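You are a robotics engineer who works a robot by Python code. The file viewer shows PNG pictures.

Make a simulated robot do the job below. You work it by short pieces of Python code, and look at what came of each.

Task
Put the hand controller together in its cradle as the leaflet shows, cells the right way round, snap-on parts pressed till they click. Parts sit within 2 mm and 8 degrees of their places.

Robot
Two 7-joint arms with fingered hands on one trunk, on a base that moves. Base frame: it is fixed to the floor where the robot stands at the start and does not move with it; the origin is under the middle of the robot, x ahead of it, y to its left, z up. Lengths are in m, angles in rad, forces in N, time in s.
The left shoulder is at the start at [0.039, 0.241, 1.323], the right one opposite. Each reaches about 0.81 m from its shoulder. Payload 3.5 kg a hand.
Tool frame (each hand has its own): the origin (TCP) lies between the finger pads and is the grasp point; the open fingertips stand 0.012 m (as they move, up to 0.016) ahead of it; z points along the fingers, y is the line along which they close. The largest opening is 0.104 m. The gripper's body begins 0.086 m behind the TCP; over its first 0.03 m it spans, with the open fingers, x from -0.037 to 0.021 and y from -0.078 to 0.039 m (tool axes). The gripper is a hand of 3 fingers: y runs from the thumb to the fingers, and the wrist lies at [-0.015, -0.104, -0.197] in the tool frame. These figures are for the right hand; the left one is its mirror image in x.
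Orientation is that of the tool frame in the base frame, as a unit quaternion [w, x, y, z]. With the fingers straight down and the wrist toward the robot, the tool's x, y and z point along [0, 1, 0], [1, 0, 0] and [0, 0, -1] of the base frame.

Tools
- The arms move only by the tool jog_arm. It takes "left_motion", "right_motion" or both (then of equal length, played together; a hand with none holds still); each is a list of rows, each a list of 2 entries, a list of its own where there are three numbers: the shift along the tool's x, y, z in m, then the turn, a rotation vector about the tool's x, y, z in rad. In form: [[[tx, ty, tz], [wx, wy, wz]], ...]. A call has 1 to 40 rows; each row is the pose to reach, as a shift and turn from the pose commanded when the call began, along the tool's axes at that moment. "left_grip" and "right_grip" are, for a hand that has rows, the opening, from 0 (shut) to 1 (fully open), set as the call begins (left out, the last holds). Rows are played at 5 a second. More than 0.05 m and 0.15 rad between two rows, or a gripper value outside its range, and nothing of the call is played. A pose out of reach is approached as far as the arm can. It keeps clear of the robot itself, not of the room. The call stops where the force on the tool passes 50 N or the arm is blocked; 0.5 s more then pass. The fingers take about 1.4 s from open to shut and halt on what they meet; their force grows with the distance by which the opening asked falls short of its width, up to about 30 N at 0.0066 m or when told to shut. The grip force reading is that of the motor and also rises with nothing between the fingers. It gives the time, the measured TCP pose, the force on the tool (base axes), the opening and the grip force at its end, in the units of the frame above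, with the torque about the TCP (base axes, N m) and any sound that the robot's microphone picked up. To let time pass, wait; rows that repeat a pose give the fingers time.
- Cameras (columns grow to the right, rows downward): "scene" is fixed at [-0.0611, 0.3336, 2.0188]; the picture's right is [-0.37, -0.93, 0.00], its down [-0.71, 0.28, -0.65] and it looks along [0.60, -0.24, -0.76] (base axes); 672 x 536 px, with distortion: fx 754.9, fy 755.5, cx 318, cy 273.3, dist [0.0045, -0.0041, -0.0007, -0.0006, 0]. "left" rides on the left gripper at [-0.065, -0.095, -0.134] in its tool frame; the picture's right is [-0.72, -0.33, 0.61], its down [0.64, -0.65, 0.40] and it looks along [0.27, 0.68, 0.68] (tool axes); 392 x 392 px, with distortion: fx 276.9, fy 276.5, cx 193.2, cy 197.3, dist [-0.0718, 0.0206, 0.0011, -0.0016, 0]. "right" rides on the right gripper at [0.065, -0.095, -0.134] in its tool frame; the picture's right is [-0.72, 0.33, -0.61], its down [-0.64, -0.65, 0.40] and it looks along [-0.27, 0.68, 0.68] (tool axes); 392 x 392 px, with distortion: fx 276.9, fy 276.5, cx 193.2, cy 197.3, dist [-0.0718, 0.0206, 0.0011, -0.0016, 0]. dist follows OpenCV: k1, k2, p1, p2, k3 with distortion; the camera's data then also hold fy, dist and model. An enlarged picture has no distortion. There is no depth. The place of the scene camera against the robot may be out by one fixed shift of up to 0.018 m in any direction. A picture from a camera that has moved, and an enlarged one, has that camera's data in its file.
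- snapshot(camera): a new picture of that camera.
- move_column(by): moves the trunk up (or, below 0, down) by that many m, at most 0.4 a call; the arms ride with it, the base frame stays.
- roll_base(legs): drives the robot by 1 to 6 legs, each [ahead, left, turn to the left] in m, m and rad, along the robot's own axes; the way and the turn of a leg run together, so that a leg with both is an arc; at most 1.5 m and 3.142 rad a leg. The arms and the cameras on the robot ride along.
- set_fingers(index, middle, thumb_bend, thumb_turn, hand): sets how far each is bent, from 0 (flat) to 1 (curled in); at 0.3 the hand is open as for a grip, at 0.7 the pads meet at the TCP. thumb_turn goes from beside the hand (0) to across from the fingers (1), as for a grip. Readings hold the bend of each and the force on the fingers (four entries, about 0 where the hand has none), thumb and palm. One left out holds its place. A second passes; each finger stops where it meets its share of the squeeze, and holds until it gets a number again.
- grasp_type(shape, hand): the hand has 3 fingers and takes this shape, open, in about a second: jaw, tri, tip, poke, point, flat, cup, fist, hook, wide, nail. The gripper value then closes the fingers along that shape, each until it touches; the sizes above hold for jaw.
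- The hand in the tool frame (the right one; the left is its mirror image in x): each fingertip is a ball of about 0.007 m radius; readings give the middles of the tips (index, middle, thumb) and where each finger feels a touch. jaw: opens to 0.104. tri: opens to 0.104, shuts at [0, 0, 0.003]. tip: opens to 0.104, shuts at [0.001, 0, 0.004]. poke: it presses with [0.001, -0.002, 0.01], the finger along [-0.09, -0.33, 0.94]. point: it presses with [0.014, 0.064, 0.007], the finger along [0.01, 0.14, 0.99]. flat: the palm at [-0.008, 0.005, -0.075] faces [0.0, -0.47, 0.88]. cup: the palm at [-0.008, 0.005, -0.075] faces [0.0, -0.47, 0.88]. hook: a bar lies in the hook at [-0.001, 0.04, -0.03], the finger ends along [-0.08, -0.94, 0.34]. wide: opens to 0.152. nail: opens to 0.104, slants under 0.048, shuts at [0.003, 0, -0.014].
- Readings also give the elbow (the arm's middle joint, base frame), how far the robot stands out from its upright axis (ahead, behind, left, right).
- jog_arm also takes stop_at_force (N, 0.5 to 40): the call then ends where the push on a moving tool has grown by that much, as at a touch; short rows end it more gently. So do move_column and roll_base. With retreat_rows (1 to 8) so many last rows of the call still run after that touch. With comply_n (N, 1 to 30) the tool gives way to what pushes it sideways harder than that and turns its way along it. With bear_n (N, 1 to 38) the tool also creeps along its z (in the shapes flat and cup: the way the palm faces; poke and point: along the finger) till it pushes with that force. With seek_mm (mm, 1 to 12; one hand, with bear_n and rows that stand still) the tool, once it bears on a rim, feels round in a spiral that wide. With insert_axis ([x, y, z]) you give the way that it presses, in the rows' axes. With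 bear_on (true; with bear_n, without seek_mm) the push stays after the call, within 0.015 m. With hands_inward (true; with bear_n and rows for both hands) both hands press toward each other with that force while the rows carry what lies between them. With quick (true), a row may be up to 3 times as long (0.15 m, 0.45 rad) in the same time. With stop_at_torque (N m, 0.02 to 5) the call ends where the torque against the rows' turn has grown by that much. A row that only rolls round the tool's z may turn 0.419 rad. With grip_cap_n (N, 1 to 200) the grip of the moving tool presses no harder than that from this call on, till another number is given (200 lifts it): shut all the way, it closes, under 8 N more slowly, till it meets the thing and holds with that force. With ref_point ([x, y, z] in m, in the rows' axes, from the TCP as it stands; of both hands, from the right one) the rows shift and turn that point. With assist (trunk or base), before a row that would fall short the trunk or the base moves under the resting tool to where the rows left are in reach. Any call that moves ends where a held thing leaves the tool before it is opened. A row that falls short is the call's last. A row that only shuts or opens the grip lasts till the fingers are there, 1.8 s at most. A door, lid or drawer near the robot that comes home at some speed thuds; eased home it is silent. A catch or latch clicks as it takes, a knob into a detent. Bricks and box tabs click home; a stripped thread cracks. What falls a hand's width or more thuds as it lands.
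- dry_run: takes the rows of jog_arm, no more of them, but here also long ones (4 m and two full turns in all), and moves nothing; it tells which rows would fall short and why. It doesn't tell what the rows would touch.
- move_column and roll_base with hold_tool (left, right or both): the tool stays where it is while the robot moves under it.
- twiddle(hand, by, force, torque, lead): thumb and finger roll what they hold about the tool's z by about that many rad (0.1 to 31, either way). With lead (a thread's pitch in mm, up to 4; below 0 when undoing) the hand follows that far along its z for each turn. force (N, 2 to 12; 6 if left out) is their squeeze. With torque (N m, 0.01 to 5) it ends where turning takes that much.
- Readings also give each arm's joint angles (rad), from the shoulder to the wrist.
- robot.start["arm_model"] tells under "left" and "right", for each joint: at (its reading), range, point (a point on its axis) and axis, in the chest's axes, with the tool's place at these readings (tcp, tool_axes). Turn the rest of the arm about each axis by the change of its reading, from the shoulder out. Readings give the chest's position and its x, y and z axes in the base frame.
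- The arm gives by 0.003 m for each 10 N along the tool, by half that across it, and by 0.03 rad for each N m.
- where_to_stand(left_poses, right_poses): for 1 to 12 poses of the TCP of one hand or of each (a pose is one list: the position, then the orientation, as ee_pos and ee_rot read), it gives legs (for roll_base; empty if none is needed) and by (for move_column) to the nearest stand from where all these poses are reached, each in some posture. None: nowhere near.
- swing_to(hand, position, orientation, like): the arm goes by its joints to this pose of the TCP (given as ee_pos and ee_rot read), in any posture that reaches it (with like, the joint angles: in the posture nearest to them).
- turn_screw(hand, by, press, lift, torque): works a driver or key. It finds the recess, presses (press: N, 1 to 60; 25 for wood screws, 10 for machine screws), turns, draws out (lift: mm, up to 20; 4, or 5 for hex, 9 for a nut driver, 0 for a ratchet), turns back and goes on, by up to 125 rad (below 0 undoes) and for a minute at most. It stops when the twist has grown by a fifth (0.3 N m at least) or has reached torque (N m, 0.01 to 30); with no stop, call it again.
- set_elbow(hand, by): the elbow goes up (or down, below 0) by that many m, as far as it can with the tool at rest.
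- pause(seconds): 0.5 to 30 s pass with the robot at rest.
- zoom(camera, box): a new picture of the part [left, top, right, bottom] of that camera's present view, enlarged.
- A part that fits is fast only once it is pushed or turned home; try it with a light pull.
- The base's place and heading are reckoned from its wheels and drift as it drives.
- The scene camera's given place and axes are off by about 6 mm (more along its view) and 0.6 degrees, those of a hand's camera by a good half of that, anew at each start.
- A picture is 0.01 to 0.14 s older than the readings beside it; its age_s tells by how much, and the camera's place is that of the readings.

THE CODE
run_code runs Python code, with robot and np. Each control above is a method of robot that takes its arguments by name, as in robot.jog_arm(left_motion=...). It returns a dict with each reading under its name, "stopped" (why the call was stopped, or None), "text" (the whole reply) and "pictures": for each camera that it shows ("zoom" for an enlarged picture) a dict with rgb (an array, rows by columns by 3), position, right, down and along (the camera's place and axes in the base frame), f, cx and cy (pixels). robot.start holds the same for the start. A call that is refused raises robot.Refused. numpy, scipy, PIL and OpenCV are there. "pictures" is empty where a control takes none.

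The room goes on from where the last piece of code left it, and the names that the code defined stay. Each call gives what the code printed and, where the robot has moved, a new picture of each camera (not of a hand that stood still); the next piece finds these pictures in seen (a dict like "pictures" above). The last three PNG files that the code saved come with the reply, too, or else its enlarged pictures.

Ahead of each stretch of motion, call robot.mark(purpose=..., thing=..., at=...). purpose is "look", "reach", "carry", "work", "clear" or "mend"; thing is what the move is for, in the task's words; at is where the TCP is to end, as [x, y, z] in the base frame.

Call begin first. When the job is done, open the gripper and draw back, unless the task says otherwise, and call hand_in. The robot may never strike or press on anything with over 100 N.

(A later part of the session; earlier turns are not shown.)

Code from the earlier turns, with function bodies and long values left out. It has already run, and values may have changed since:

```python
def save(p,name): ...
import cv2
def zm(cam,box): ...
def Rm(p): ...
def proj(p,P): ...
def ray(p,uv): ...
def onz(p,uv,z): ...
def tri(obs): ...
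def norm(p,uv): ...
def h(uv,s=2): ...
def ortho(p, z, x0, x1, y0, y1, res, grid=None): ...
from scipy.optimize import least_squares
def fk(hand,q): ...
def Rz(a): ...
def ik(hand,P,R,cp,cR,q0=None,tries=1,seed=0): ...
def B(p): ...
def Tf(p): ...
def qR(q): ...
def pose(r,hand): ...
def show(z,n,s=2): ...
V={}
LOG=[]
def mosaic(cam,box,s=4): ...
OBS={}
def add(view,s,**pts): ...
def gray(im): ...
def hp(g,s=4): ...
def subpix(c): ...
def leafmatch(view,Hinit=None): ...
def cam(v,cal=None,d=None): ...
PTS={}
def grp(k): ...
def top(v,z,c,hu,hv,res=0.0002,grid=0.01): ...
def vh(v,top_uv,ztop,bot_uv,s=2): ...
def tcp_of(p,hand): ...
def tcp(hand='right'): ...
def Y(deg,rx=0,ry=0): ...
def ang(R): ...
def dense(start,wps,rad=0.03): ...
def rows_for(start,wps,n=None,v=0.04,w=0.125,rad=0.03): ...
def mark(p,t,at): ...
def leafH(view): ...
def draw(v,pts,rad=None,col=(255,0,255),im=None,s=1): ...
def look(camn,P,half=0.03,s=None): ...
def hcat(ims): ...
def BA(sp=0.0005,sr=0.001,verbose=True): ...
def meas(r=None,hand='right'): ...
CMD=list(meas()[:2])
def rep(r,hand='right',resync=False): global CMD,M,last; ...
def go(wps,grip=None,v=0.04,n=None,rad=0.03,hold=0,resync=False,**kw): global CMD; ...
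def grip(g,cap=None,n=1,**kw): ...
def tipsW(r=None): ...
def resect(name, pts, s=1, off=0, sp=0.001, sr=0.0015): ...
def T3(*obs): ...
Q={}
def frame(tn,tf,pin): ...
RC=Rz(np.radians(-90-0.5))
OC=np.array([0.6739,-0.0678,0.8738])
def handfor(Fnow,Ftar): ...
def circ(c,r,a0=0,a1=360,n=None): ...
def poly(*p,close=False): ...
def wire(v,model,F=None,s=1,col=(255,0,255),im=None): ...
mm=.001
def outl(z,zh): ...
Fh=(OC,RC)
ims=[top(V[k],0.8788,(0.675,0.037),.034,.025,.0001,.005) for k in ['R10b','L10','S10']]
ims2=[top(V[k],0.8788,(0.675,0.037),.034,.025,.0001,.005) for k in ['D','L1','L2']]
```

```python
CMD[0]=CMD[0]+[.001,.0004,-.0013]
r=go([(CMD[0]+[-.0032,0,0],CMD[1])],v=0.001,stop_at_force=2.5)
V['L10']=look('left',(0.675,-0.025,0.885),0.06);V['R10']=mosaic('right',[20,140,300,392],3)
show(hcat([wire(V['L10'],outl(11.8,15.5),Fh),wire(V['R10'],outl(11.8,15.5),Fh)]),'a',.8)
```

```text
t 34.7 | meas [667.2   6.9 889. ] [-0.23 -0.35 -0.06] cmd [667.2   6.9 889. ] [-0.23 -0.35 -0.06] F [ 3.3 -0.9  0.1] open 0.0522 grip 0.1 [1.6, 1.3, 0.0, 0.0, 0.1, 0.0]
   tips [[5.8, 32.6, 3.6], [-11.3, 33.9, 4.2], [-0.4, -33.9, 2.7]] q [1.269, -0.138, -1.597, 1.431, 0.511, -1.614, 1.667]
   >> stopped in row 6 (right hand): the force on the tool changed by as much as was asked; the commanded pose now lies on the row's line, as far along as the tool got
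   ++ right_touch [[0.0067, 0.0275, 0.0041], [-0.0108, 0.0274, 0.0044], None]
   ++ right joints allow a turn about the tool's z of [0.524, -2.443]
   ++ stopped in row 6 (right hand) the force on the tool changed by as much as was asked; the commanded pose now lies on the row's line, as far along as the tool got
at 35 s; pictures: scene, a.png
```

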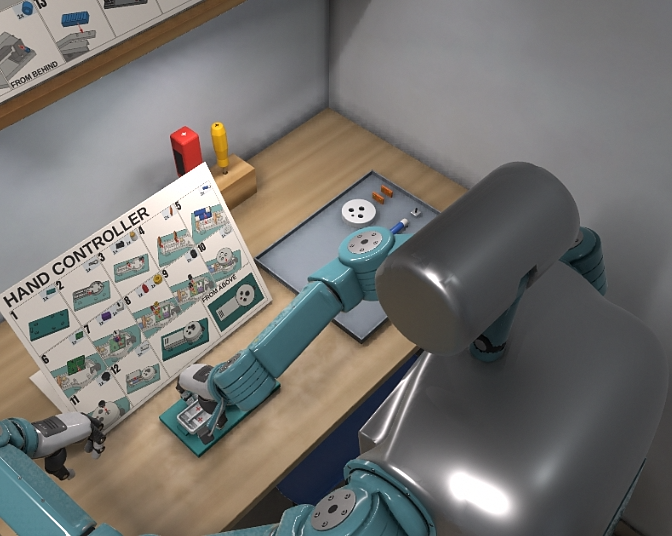

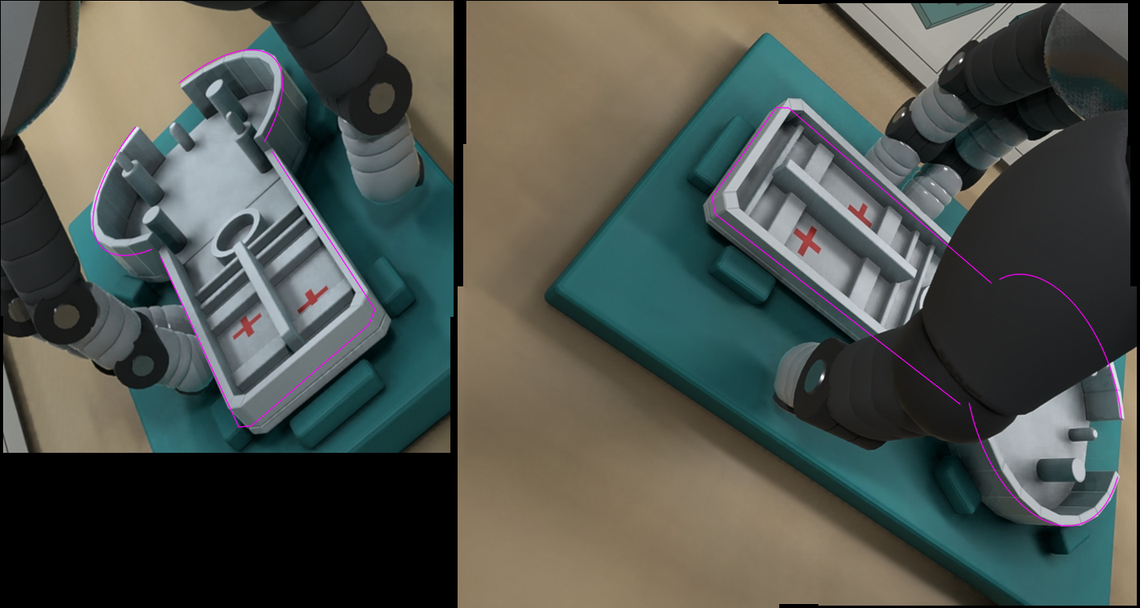

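```python
mark('clear','lower shell',(0.672,-0.012,0.93))
r=go([(CMD[0]+[.005,0,0],CMD[1]),(CMD[0]+[.005,0,0.02],Y(0)),((0.672,-0.012,0.93),Y(0))],v=0.012,rad=.006)
V['L10']=look('left',(0.675,-0.025,0.885),0.06);V['R10']=mosaic('right',[20,170,300,392],4)
show(hcat([wire(V['L10'],outl(11.8,15.5),Fh),wire(V['R10'],outl(11.8,15.5),Fh)]),'a',1)
```

```text
t 36.9 | meas [671.7 -11.2 929.3] [-0.19 -0.   -0.04] cmd [672. -12. 930.] [0. 0. 0.] F [-0.8  0.1  0.1] open 0.0518 grip 0.1 [0.0, 0.0, 0.0, 0.0, 0.0, 0.0]
   tips [[5.8, 32.6, 3.6], [-11.1, 33.2, 4.2], [-0.4, -33.9, 2.7]] q [1.321, -0.07, -1.522, 1.555, 0.562, -1.7, 1.632]
   ++ right joints allow a turn about the tool's z of [0.873, -2.618]
at 37 s; pictures: scene, right, a.png
```

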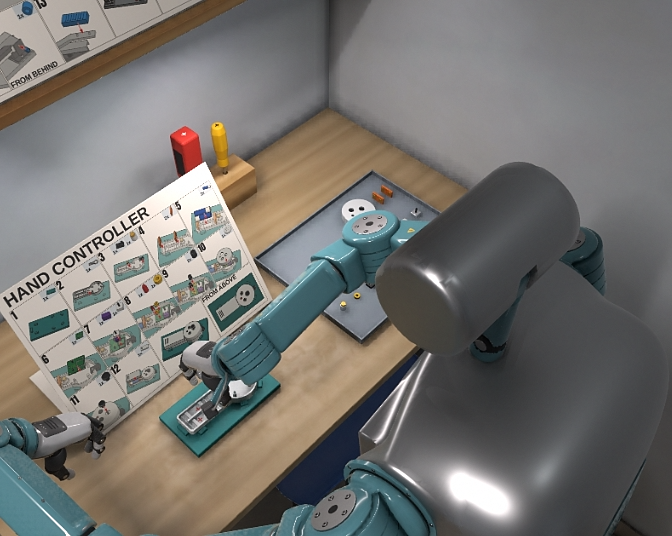

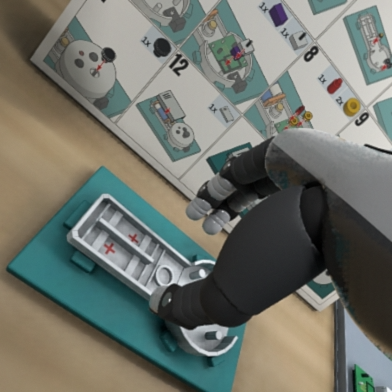

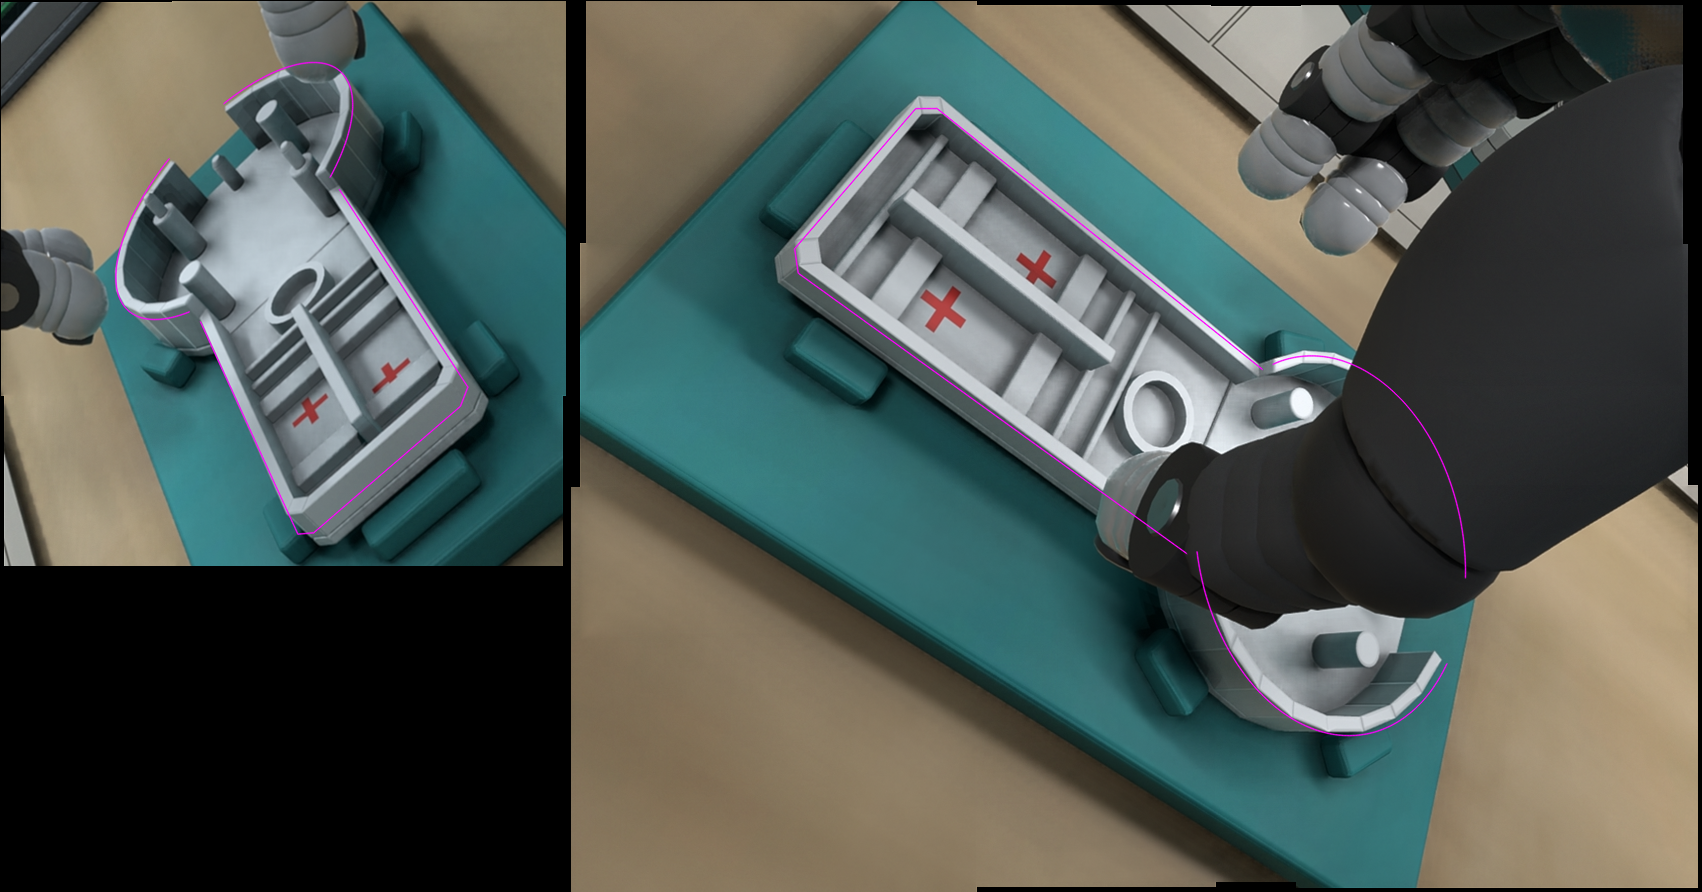

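```python
resect('R10',{'lTN':(839,355),'lT':(820,177),'lNN':(1172,671)},off=571)
resect('L10',{'lT':(420,498),'lTN':(483,352),'lNF':(167,360),'lNN':(399,139)})
for n,a,b in [('tn',(809,250),(448,372)),('tf',(930,106),(297,504)),('pn',(943,309),(390,376)),('pf',(1036,269),(310,410)),('HN',(1367,649),(266,110)),('TF',(1302,403),(191,271))]:
    Q[n],e=T3(('R10',(a[0]-571,a[1])),('L10',b));print(n,Q[n]*1000,e)
V['R10b']=look('right',(0.675,0.038,0.88),0.036);V['R10b']['d']=V['R10']['d']
V['S10']=look('scene',(0.675,0.04,0.88),0.035)
ims=[top(V[k],0.8788,(0.675,0.037),.034,.025,.0001,.005) for k in ['R10b','L10','S10']]
show(hcat(ims),'a',1)
show(np.hstack([V['L10']['rgb'][300:565,250:540],V['L10']['rgb'][40:305,100:440]]),'b',2.5)
```

```text
R10 d [ 0.  -0.9  1.4 -0.8 -0.3  1.8] res [ 0.   3.4 -0.6 -2.2  0.8 -1.4]
L10 d [ 0.8  0.4  0.7 -0.5 -1.3  0.2] res [-0.4 -0.6  0.6  0.8 -1.5 -0.3  1.   0.1]
tn [655.9273  48.2592 891.8016] 0.3
tf [692.5152  48.1372 891.7327] 1.5
pn [666.3872  23.0045 882.3196] 1.5
pf [684.2574  12.4264 882.2367] 0.3
HN [657.5387 -83.1969 889.9699] 0.6
TF [691.4558 -48.7587 891.8164] 0.8
at 37 s; pictures: a.png, b.png
```

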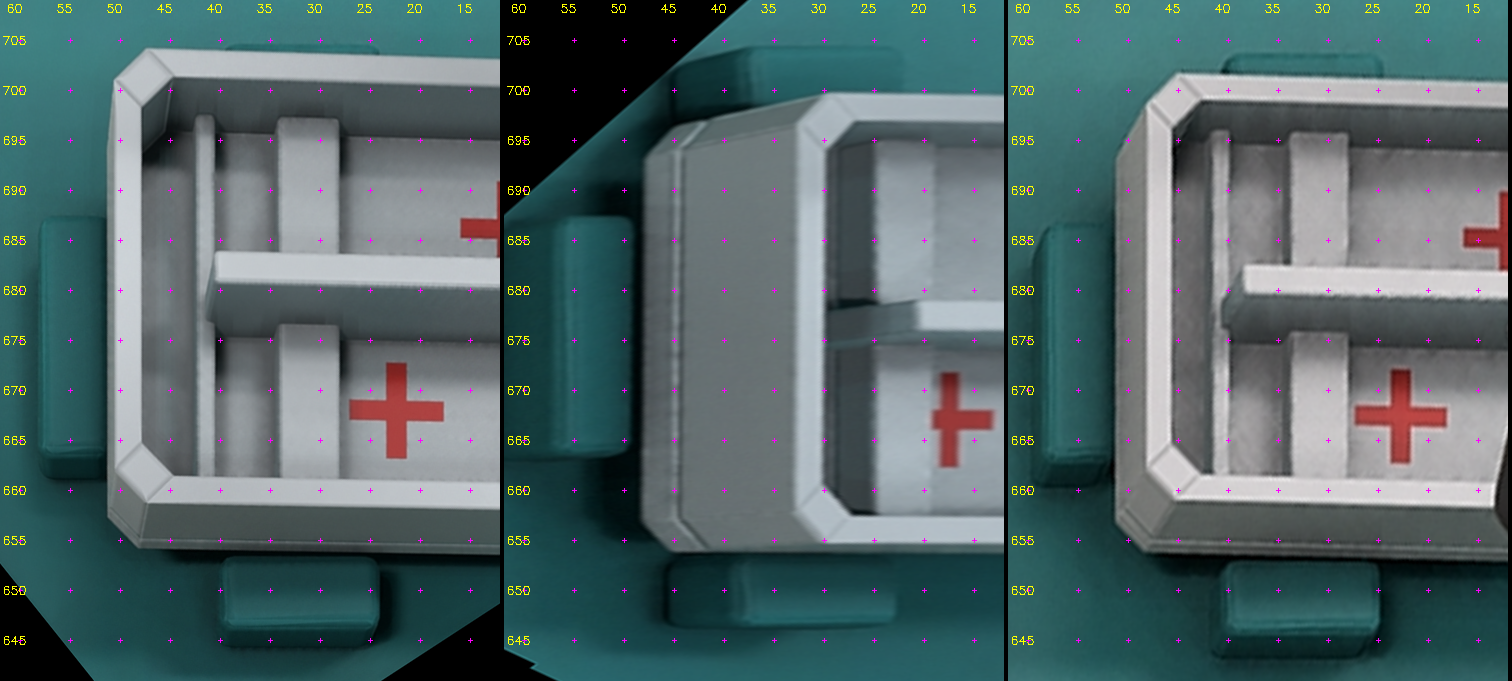

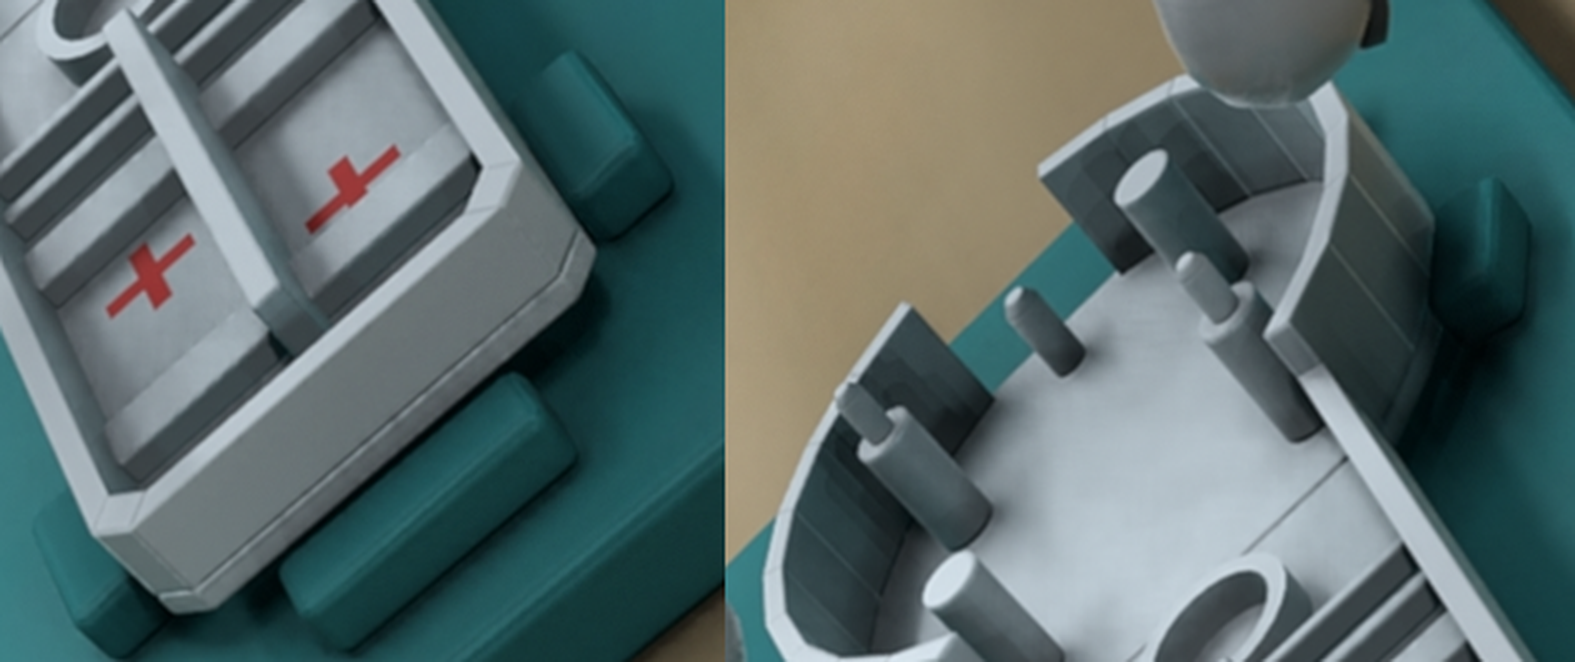

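```python
mark('mend','lower shell',(0.6413,0.0655,0.897))
r=go([((0.6413,0.0725,0.922),Y(0)),((0.6413,0.0725,0.898),Y(0))],v=0.025,rad=.02)
r=go([((0.6413,0.0650,0.897),Y(0))],v=0.001,stop_at_force=2.5)
V['L10']=look('left',(0.675,-0.0,0.885),0.06);V['R10']=mosaic('right',[100,140,330,392],3)
show(hcat([wire(V['L10'],outl(11.8,15.5),Fh),wire(V['R10'],outl(11.8,15.5),Fh)]),'a',.9)
```

```text
t 38.5 | meas [640.3  71.3 898.4] [-0.18 -0.   -0.16] cmd [641.3  72.5 898. ] [0. 0. 0.] F [0.2 0.  0.7] open 0.0518 grip 0.1 [0.1, 0.0, 0.1, 0.0, 0.0, 0.1]
   tips [[5.8, 32.6, 3.6], [-11.1, 33.2, 4.2], [-0.4, -33.9, 2.7]] q [1.264, -0.375, -1.587, 1.185, 0.515, -1.613, 1.651]
   ++ right joints allow a turn about the tool's z of [0.0, -2.094]
t 40.7 | meas [640.5  65.3 896.8] [-0.21 -0.   -0.  ] cmd [641.3  65.  897. ] [0. 0. 0.] F [ 0.5 -0.  -0.6] open 0.0516 grip 0.1 [0.0, 0.0, 0.0, 0.0, 0.1, 0.1]
   tips [[5.8, 32.6, 3.6], [-11.1, 33.2, 4.2], [-0.4, -33.9, 2.7]] q [1.26, -0.349, -1.587, 1.223, 0.51, -1.623, 1.66]
   ++ right joints allow a turn about the tool's z of [0.0, -2.269]
at 41 s; pictures: scene, right, a.png
```

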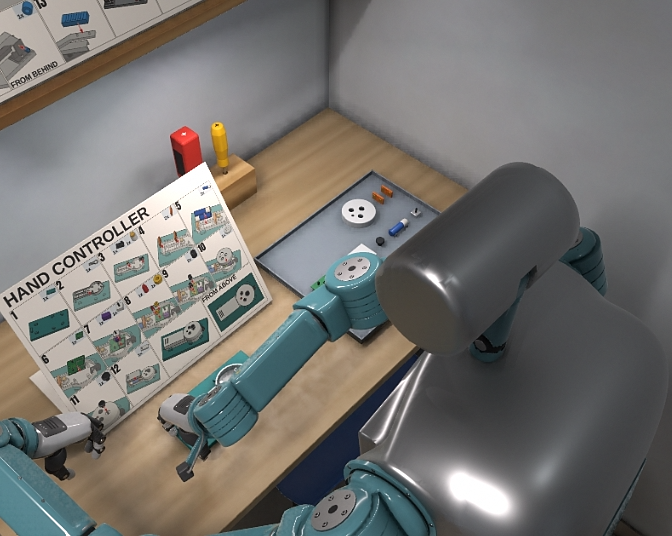

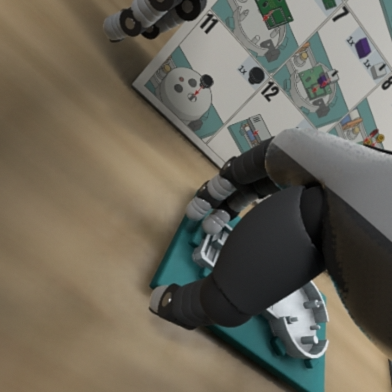

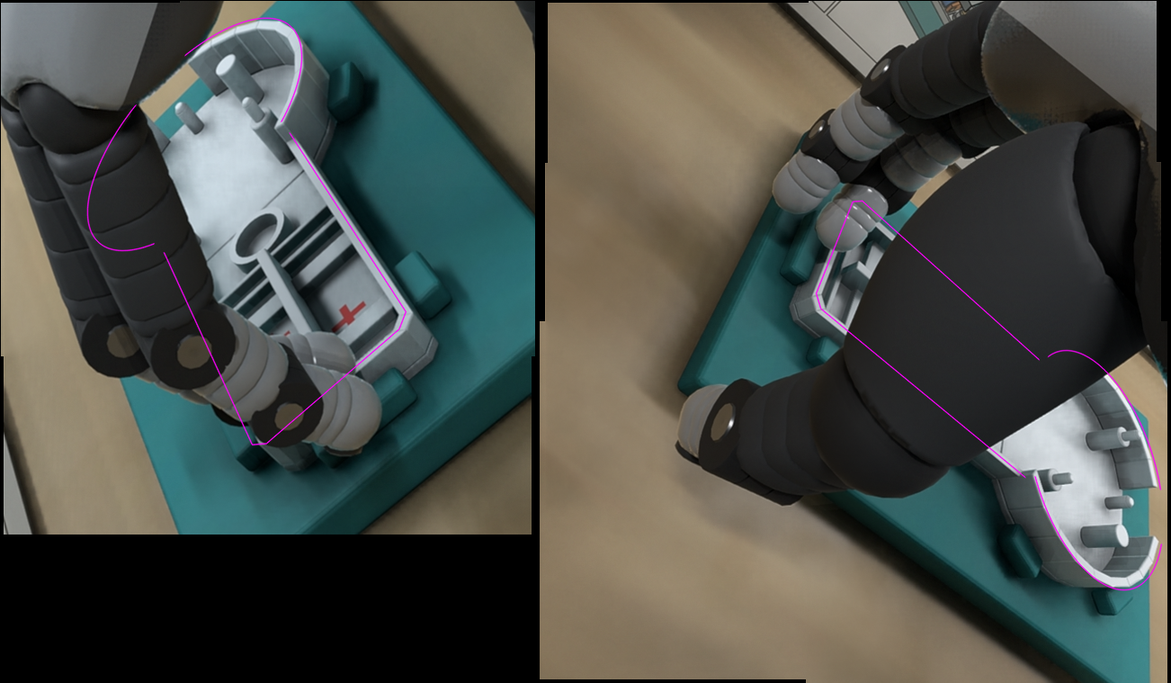

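```python
for r in LOG[3:5]: print(r.get('right_touch'),r['right_bend'])
mark('clear','lower shell',(0.685,-0.115,0.955))
r=go([((0.643,0.068,0.93),Y(0)),((0.685,-0.115,0.955),Y(0))],rad=.02)
V['L11']=look('left',(0.675,-0.025,0.885),0.06);V['R11']=mosaic('right',[0,0,230,392],4)
V['S11']=look('scene',(0.675,-0.025,0.885),0.09,6)
print(leafmatch('R11',leafH('R11')))
show(V['R11']['rgb'][560:],'a',1.3);show(V['L11'],'b',2);show(V['S11'],'c',1.5)
```

```text
[[0.0076, 0.0201, 0.0041], [-0.0114, 0.0198, 0.0036], [-0.0003, -0.0218, 0.003]] [0.56, 0.56, 0.55, 1.0]
[[0.0065, 0.0197, 0.0045], [-0.0112, 0.0203, 0.0052], [-0.0001, -0.0222, 0.0032]] [0.56, 0.56, 0.55, 1.0]
t 42.7 | meas [ 684.  -115.1  953.6] [-0.18 -0.07  0.15] cmd [ 685. -115.  955.] [0. 0. 0.] F [ 0.4 -0.1 -0.4] open 0.0516 grip 0.0 [0.1, 0.0, 0.1, 0.1, 0.0, 0.0]
   tips [[5.8, 32.6, 3.6], [-11.1, 33.2, 4.2], [-0.4, -33.9, 2.7]] q [1.398, 0.276, -1.518, 1.911, 0.656, -1.707, 1.646]
   ++ right joints allow a turn about the tool's z of [1.745, -4.014]
19
at 43 s; pictures: scene, right, a.png, b.png, c.png
```

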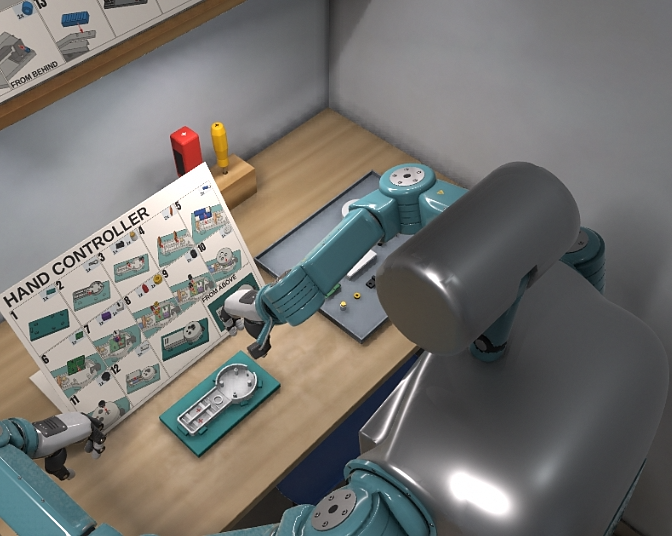

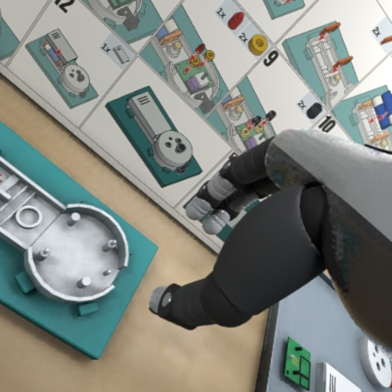

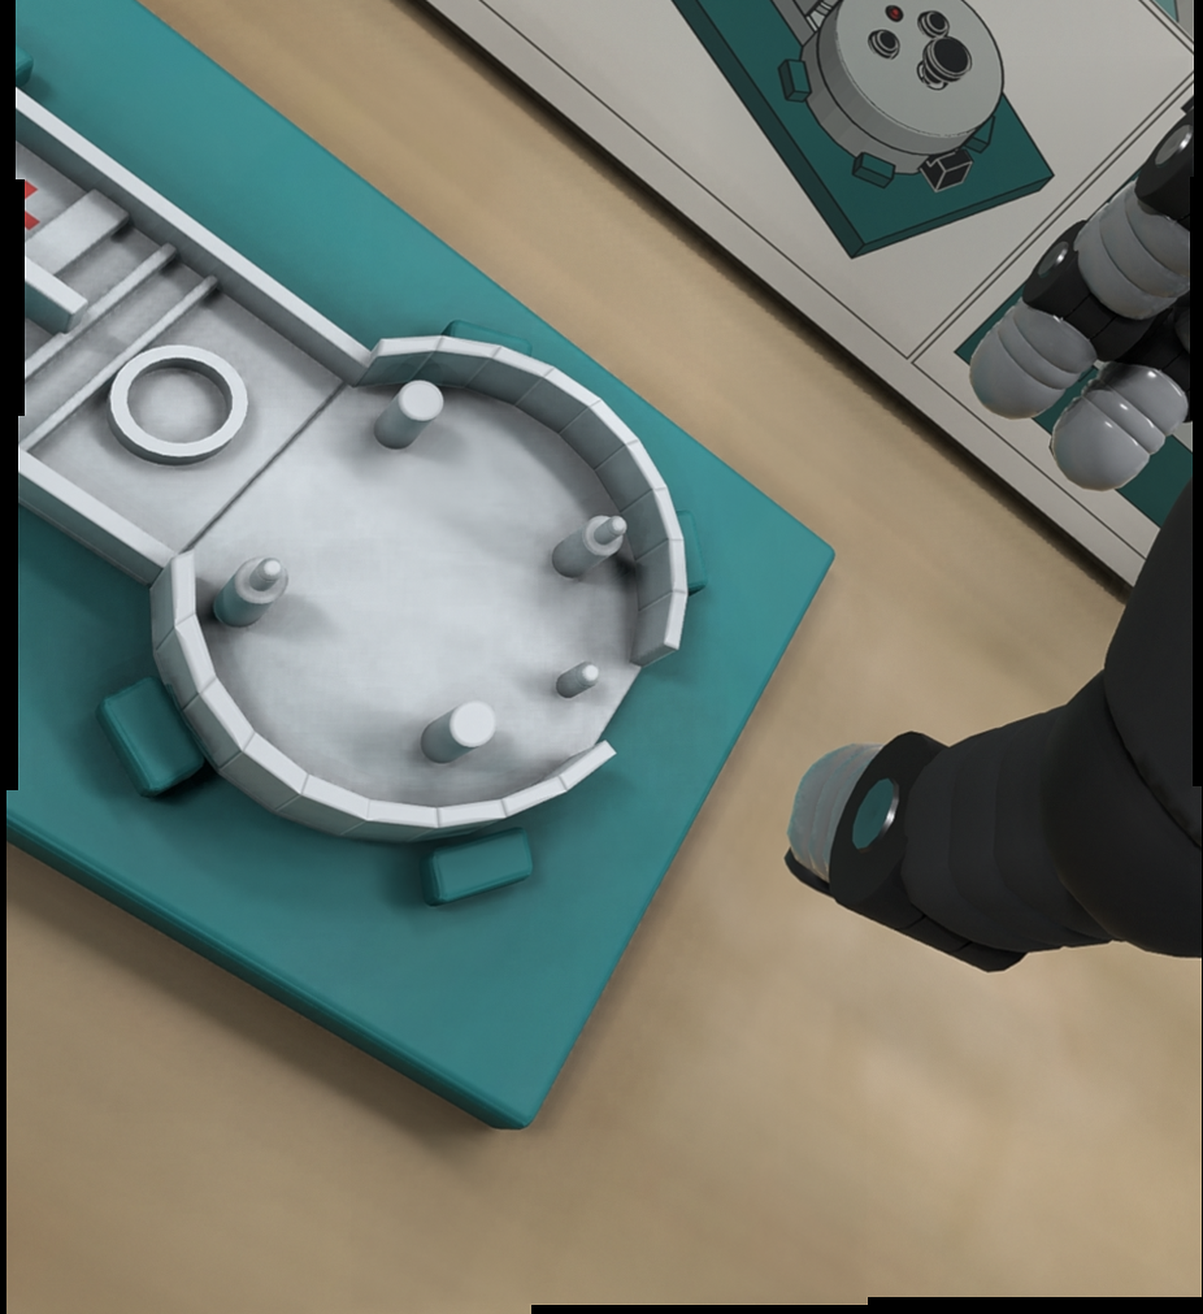

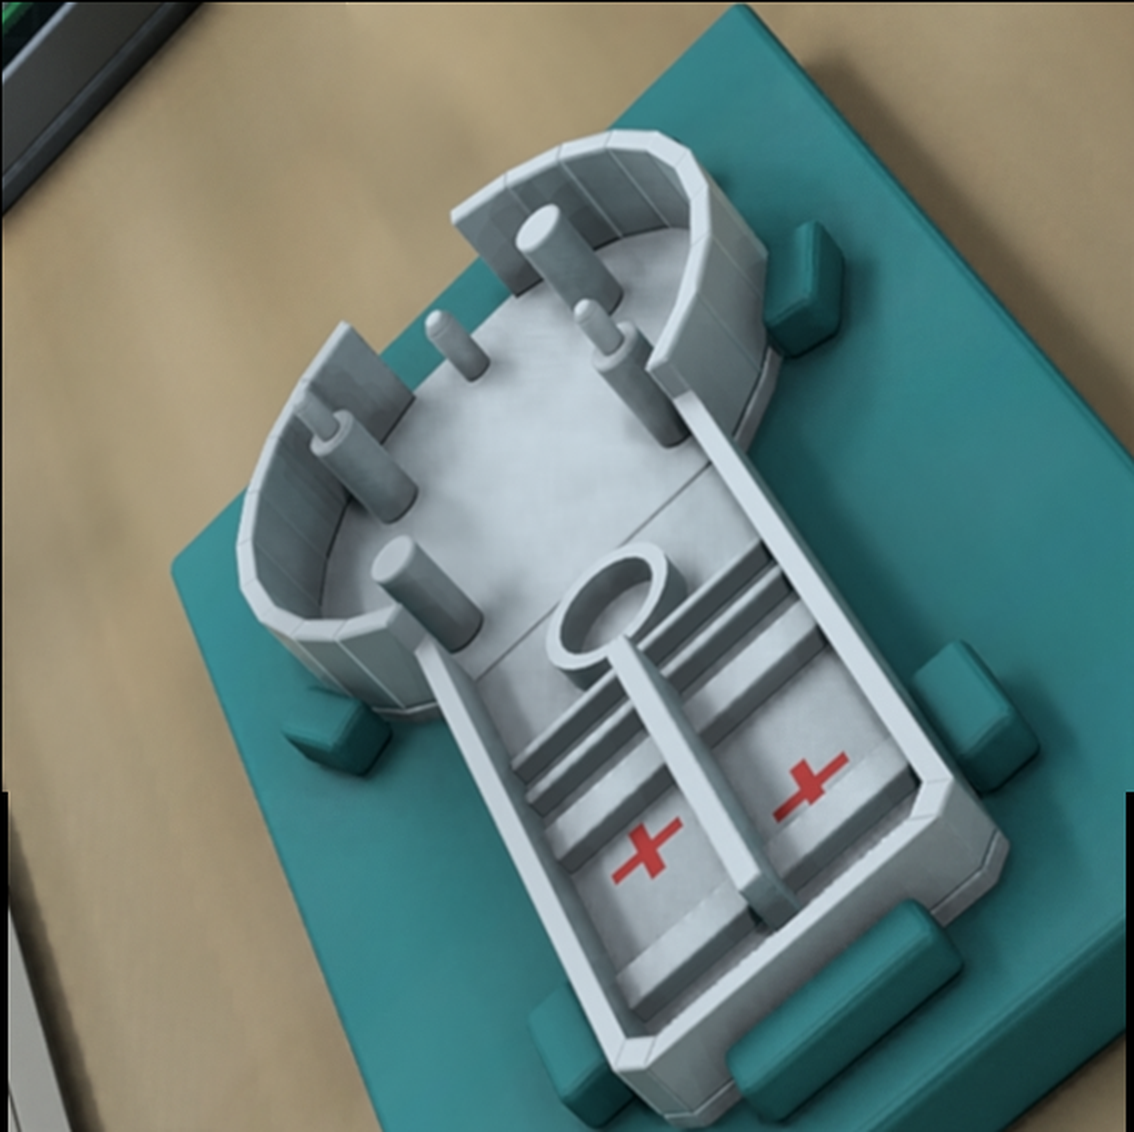

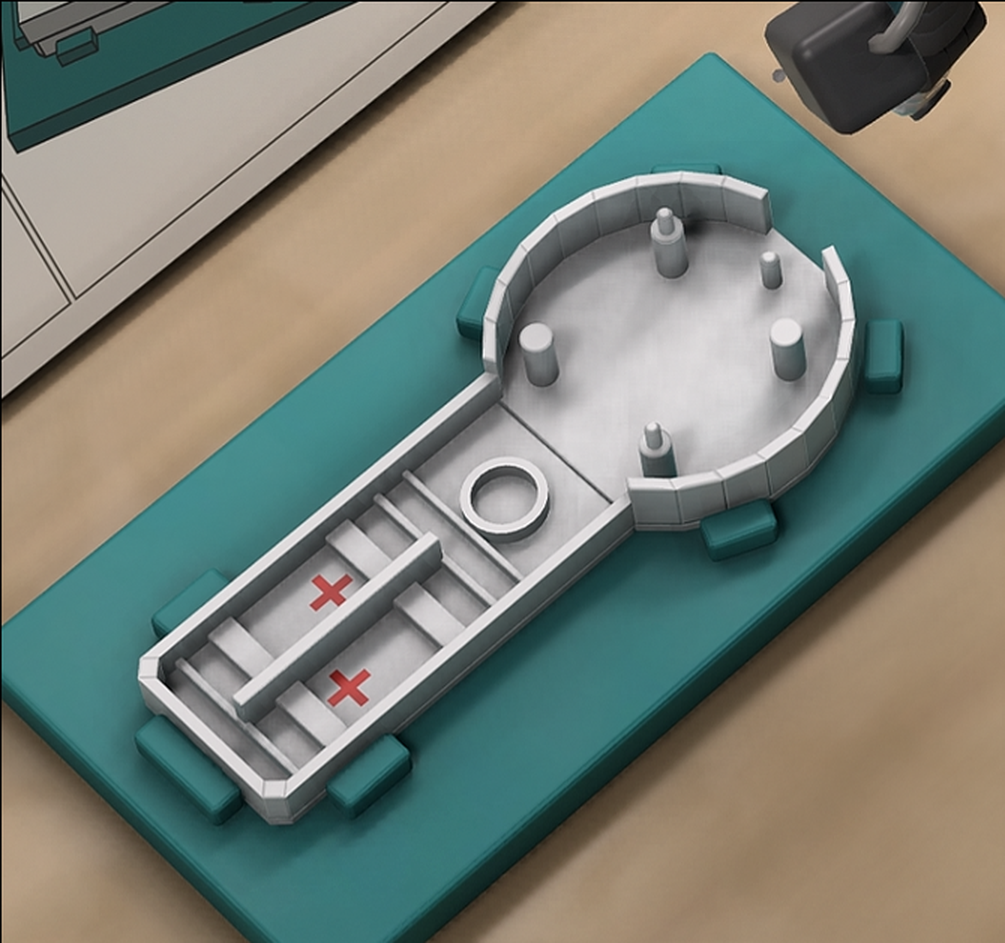

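```python
def addo(view,s,off,**pts):
    for n,uv in pts.items(): OBS.setdefault(n,{})[view]=np.array(h(uv,s))+np.array(off)
addo('R11',1.3,(0,560),s_ring=(178,399),s_TF=(420,400),s_HN=(473,722),s_pTN=(268,570),s_pHF=(616,525),s_trig=(588,673),s_gF=(677,649),s_gN=(616,752),s_nF=(381,340),s_nN=(172,553))
add('L11',2,s_ring=(607,606),s_TF=(393,558),s_HN=(538,228),s_pTN=(584,307),s_pHF=(302,385),s_trig=(435,318),s_gF=(346,322),s_gN=(450,213),s_pn=(811,787),s_pf=(647,850),s_tn=(932,795),s_tf=(633,1050))
add('S11',1.5,s_ring=(504,495),s_TF=(535,335),s_HN=(786,331),s_pTN=(653,429),s_pHF=(665,214),s_trig=(769,258),s_gF=(769,189),s_gN=(833,245),s_nF=(482,363),s_nN=(631,491),s_pn=(349,687),s_pf=(330,592),s_tn=(274,790),s_tf=(149,666))
V['R11']['sig']=.7;V['L11']['sig']=.7;V['S11']['sig']=.7
for n in ['lT','lTN','lNN']:
    for k in ['L7','S7','L3']: OBS[n].pop(k,None)
BA(sp=.0007,sr=.0013)
for n in PTS:
    if n.startswith('s_'): print(n,(PTS[n]*1000).round(1),(RC.T@(PTS[n]-OC)*1000).round(1),max(np.abs(proj(cam(V[k]),PTS[n])-uv).max() for k,uv in OBS[n].items()).round(1))
for n in ['motor','ring1','trig','holeA','holeB','cap','fbig','ring2','lT']: print(n,PTS[n])
```

```text
right [ 0.  -0.4 -0.1  3.1 -6.5  3.3] [0.7 0.7 0.6 1.7 1.7 1.4]
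left [ 1.8 -1.6 -3.6 -4.4 -0.1 -3.5] [0.7 0.8 0.8 1.8 1.3 1.5]
scene [-2.7 10.3  1.4 -1.8 -6.2  7.6] [2.3 2.4 1.8 1.6 1.5 1.4]
pre [-1.8 -0.4 -1.8] [1.2 2.1 2.6]
C 6 rms 0.38 [0. 0. 0. 0. 0. 0.]
R1 10 rms 0.29 [ 0.   0.1  0.4  0.1 -0.3  0.5]
R2 24 rms 0.36 [ 0.   0.7  0.1  0.7 -0.6 -0.9]
R0 6 rms 0.37 [-0.2 -0.3 -0.2 -0.   0.6 -0.2]
L0 4 rms 0.21 [ 0.1  0.3  0.2 -0.2 -0.4  0.2]
L3 4 rms 0.51 [-0.4 -0.5 -0.2  0.7  0.   0.7]
R3 6 rms 0.35 [-1.  -0.5 -0.2 -0.9  1.  -0.2]
S3 6 rms 1.15 [0. 0. 0. 0. 0. 0.]
A 4 rms 0.43 [0. 0. 0. 0. 0. 0.]
L3b 3 rms 1.04 [-0.4 -0.5 -0.2  0.7  0.   0.7]
B 2 rms 0.23 [0. 0. 0. 0. 0. 0.]
D 6 rms 0.78 [0. 0. 0. 0. 0. 0.]
L1 6 rms 0.41 [ 0.2 -0.9 -0.8 -0.5  0.2 -2.5]
L2 60 rms 0.22 [-0.1  0.9  0.2 -0.2  0.7  1.3]
R7 29 rms 0.33 [ 0.6 -0.8 -0.1  0.4  0.3  0.9]
SL 69 rms 0.11 [0. 0. 0. 0. 0. 0.]
R11 29 rms 0.28 [ 0.4  0.9  0.1  0.5 -0.8  0. ]
S7 4 rms 0.91 [0. 0. 0. 0. 0. 0.]
L7 7 rms 1.17 [-0.3  0.4  0.4 -1.   0.1  0.7]
L11 12 rms 0.38 [ 0.2  0.3  0.3 -0.  -0.6 -0.1]
S11 14 rms 0.77 [0. 0. 0. 0. 0. 0.]
s_ring [673.8 -23.5 879.8] [-44.3  -0.5   6. ] 0.2
s_TF [690.7 -48.2 888.9] [-19.8  16.7  15.1] 1.1
s_HN [656.8 -82.1 888.6] [ 14.4 -17.   14.8] 0.4
s_pTN [656.4 -48.  894.3] [-19.6 -17.7  20.5] 1.2
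s_pHF [689.4 -81.7 895.9] [13.7 15.7 22.1] 0.9
s_trig [673.4 -92.8 884.6] [25.  -0.3 10.8] 0.5
s_gF [ 682.9 -102.   888.4] [34.1  9.3 14.6] 0.7
s_gN [ 664.5 -101.9  888.6] [34.2 -9.1 14.8] 0.6
s_nF [696.  -38.1 886. ] [-29.9  21.9  12.2] 1.1
s_nN [653.7 -37.7 887.4] [-29.9 -20.5  13.6] 3.2
s_pn [665.8  22.9 876.2] [-90.6  -8.9   2.4] 0.2
s_pf [683.7  12.2 876.5] [-80.1   9.1   2.7] 0.3
s_tn [655.5  48.6 884.4] [-116.3  -19.4   10.6] 0.0
s_tf [692.2  47.9 884.4] [-115.9   17.3   10.6] 0.1
motor [ 0.6559 -0.324   0.8818]
ring1 [ 0.6558 -0.3634  0.8711]
trig [ 0.6558 -0.4027  0.8709]
holeA [ 0.7307 -0.3544  0.8734]
holeB [ 0.6967 -0.3199  0.874 ]
cap [ 0.7122 -0.497   0.8793]
fbig [ 0.7963 -0.5356  0.884 ]
ring2 [ 0.6541 -0.5314  0.8719]
lT [0.6747 0.0548 0.8778]
at 43 s; pictures: none, as the robot has not moved
```

```python
from scipy.ndimage import map_coordinates
def gradim(v):
    if '_g' not in v:
        im=cv2.GaussianBlur(np.sqrt(v['rgb'].astype(np.float32)+2)*16,(0,0),1.1)
        v['_g']=(cv2.Sobel(im,cv2.CV_32F,1,0,ksize=3)/8,cv2.Sobel(im,cv2.CV_32F,0,1,ksize=3)/8)
        v['_ok']=cv2.erode((v['rgb'].sum(2)>0).astype(np.uint8),np.ones((9,9),np.uint8),borderValue=0)
    return v['_g']
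def samp(v,uv,n):
    gx,gy=gradim(v);u=uv[...,0].astype(np.float32);w=uv[...,1].astype(np.float32)
    a=cv2.remap(gx,u,w,cv2.INTER_LINEAR);b=cv2.remap(gy,u,w,cv2.INTER_LINEAR);ok=cv2.remap(v['_ok'],u,w,cv2.INTER_NEAREST)
    gn=np.linalg.norm(a*n[...,0:1]+b*n[...,1:2],axis=-1);gt=np.linalg.norm(-a*n[...,1:2]+b*n[...,0:1],axis=-1)
    return np.clip(gn-gt,0,None)*ok
def pn(c,model):
    uv=[proj(c,l) for l in model];t=np.concatenate([np.gradient(e,axis=0) for e in uv]);t/=np.linalg.norm(t,axis=1)[:,None]+1e-9
    return np.concatenate(uv),np.stack([-t[:,1],t[:,0]],1)
def coarse(v,model,r):
    uv,n=pn(cam(v),model);g=np.arange(-r,r+.1,1.);D=np.stack(np.meshgrid(g,g),-1).reshape(-1,2)
    sc=np.tanh(samp(v,uv[:,None]+D[None],n[:,None])/6).mean(0)*(1-.15*(D**2).sum(1)/r**2)
    return D[sc.argmax()],sc.max()
def edges(v,uv,n,r):
    s=np.arange(-r-1,r+1.01,.25);G=samp(v,uv[:,None]+s[None,:,None]*n[:,None],n[:,None])
    pk=(G[:,1:-1]>=G[:,:-2])&(G[:,1:-1]>G[:,2:]);sc=np.sqrt(G[:,1:-1])*pk*np.exp(-s[1:-1]**2/(2*(r*.7)**2))
    i=sc.argmax(1);g=G[np.arange(len(G)),i+1]*(sc.max(1)>0)
    return uv+s[i+1][:,None]*n,np.clip((g-1)/4,0,1)
def place(model,F): return [l@F[1].T+F[0] for l in model]
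def tie(v,model,r=16,quiet=False):
    # corrects the view's noisy pose reading by still edges
    if v.get('d') is None: v['d']=np.zeros(6)
    sh,q=coarse(v,model,r);X=np.concatenate(model);pr=np.r_[[.0008]*3,[.0015]*3]
    if v['cam']=='scene': pr=np.r_[[.001]*3,[.0003]*3]
    uv,n=pn(cam(v),model);uv=uv+sh
    for rr in [3,2.5,2,1.5]:
        e,w=edges(v,uv,n,rr);w=w/(1+(((e-uv)*n).sum(1)/(rr*.5))**2)
        so=least_squares(lambda d:np.r_[d/pr,((proj(cam(v,d=d),X)-e)*n).sum(1)*np.sqrt(w)/1.5],v['d'],x_scale=1e-3);v['d']=so.x
        uv,n=pn(cam(v),model)
    if not quiet: print('tie',v['cam'],sh,'q %.2f'%q,'d',(v['d']*1000).round(1),'rms %.2f'%np.sqrt((w*((e-uv)*n).sum(1)**2).sum()/w.sum()))
    return v
def fit(views,fun,x0,sig,rs=(6,4,3,2,1.5),r0=0,quiet=False):
    # fun(x, camera) -> polylines in the table frame
    x0=np.array(x0,float);x=x0.copy();sig=np.array(sig,float)*np.ones(len(x));cs=[cam(v) for v in views]
    shs=[coarse(v,fun(x,c),r0)[0] if r0 else 0 for v,c in zip(views,cs)]
    for it,rr in enumerate(rs):
        E=[]
        for v,c,sh in zip(views,cs,shs):
            uv,n=pn(c,fun(x,c));uv=uv+(sh if it==0 else 0);e,w=edges(v,uv,n,rr);E.append((e,n,w/(1+(((e-uv)*n).sum(1)/(rr*.5))**2)))
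        f=lambda x:np.concatenate([(x-x0)/sig]+[((proj(c,np.concatenate(fun(x,c)))-e)*n).sum(1)*np.sqrt(w)/1.5 for c,(e,n,w) in zip(cs,E)])
        so=least_squares(f,x,x_scale=sig,diff_step=None);x=so.x
    sd=np.sqrt(np.diag(np.linalg.inv(so.jac.T@so.jac)))
    if not quiet: print('fit',x.round(2),'+-',sd.round(2),'w',[round(float(w.mean()),2) for e,n,w in E])
    return x
FS=[np.array([0.6737,-0.0678,0.8736]),Rz(np.radians(-90.1))]
def W(p): return np.array(p,float)*mm@FS[1].T+FS[0]
def Sh(P): return (np.array(P)-FS[0])@FS[1]*1000
def cm(c,r,a0=0,a1=360): return circ(np.array(c,float)*mm,r*mm,a0,a1,n=max(10,int(abs(a1-a0)/10)))
def pm(*p,close=False,n=12):
    p=[np.array(x,float)*mm for x in p];p=p+p[:1] if close else p
    return [np.linspace(a,b,n+2)[1:-1] for a,b in zip(p,p[1:])]
vs3=[V['R11'],V['L11'],V['S11']]
x=fit(vs3,lambda x,c:place([cm(x[:3],x[3]),cm(x[:3],x[4])],FS),[-44.3,0,6.2,8.3,6.4],1)
for p in [(-20,17,15.2),(14.2,-17,15.2)]: fit(vs3,lambda x,c:place([cm(x[:3],x[3])],FS),[*p,3],1,rs=(3,2,1.5))
for p in [(-20,-17,15.2),(14.2,17,15.2)]: fit(vs3,lambda x,c:place([cm(x[:3],x[3])],FS),[*p,3],1,rs=(3,2,1.5))
def gripw(x,c=None):
    y,z,wo,wi,t,ti,k=x;o=[]
    for w in [wo,wi,-wi,-wo]: o+=pm((-113,y+w-k*1.13,z),(-32,y+w-k*.32,z),n=60)
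    return place(o+pm((t,-16,z),(t,16,z),n=25)+pm((ti,-15,z),(ti,15,z),n=25),FS)
fit(vs3,gripw,[0,10.8,21,18.5,-118.5,-116,0],1,rs=(4,3,2,1.5))
fit(vs3,lambda x,c:place([cm(x[:3],x[3],a,b) for a,b in[(17,140),(-140,-17)]]+[cm(x[:3],x[4],a,b) for a,b in[(17,140),(-140,-17)]],FS),[0,0,15,35.8,33.6],1,rs=(4,3,2,1.5))
fit(vs3[1:],lambda x,c:place(pm((x[0],x[2]+x[3],x[4]),(x[1],x[2]+x[3],x[4]),(x[1],x[2]-x[3],x[4]),(x[0],x[2]-x[3],x[4]),close=True),FS),[-109,-60,0,1.25,12.5],1.5,rs=(4,3,2,1.5))
def topS(v,z,c,hx,hy,res=.1,grid=5):
    xs=np.arange(c[0]-hx,c[0]+hx,res);ys=np.arange(c[1]+hy,c[1]-hy,-res);X,Yy=np.meshgrid(xs,ys)
    uv=proj(cam(v),W(np.stack([X,Yy,np.full_like(X,z)],-1))).astype(np.float32);im=cv2.remap(v['rgb'],uv[...,0],uv[...,1],cv2.INTER_CUBIC)
    for x in np.arange(np.ceil(xs[0]/grid)*grid,xs[-1],grid):
        for y in np.arange(np.ceil(ys[-1]/grid)*grid,ys[0],grid):
            cv2.drawMarker(im,(int(round((x-xs[0])/res)),int(round((ys[0]-y)/res))),(255,0,255),cv2.MARKER_CROSS,5,1)
            cv2.putText(im,'%d'%y,(1,int(round((ys[0]-y)/res))+4),0,.4,(255,255,0))
        cv2.putText(im,'%d'%x,(int(round((x-xs[0])/res))-12,11),0,.4,(255,255,0))
    return im
show(np.vstack([topS(V['S11'],5,(-80,0),45,25),topS(V['L11'],5,(-80,0),45,25)]),'a',1)
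```

```text
fit [-44.09   0.09   6.23   8.37   6.4 ] +- [0.04 0.04 0.06 0.04 0.04] w [0.84, 0.75, 0.66]
fit [-19.67  17.03  15.35   3.17] +- [0.07 0.07 0.09 0.04] w [0.78, 0.67, 0.71]
fit [ 14.36 -17.06  15.1    3.06] +- [0.07 0.06 0.11 0.04] w [0.78, 0.61, 0.62]
fit [-19.71 -16.99  15.03   3.12] +- [0.07 0.09 0.12 0.05] w [0.5, 0.28, 0.5]
fit [14.35 17.02 15.08  3.21] +- [0.09 0.08 0.12 0.05] w [0.63, 0.57, 0.65]
fit [  -0.05   10.39   21.01   18.49 -118.78 -116.14   -0.21] +- [0.06 0.07 0.02 0.02 0.08 0.11 0.07] w [0.33, 0.83, 0.84]
fit [-0.63  0.06 15.14 35.84 33.3 ] +- [0.08 0.06 0.1  0.05 0.05] w [0.74, 0.63, 0.74]
fit [-109.75  -60.65    0.07    1.33   12.35] +- [0.15 0.23 0.07 0.06 0.14] w [0.79, 0.69]
at 43 s; pictures: a.png
```

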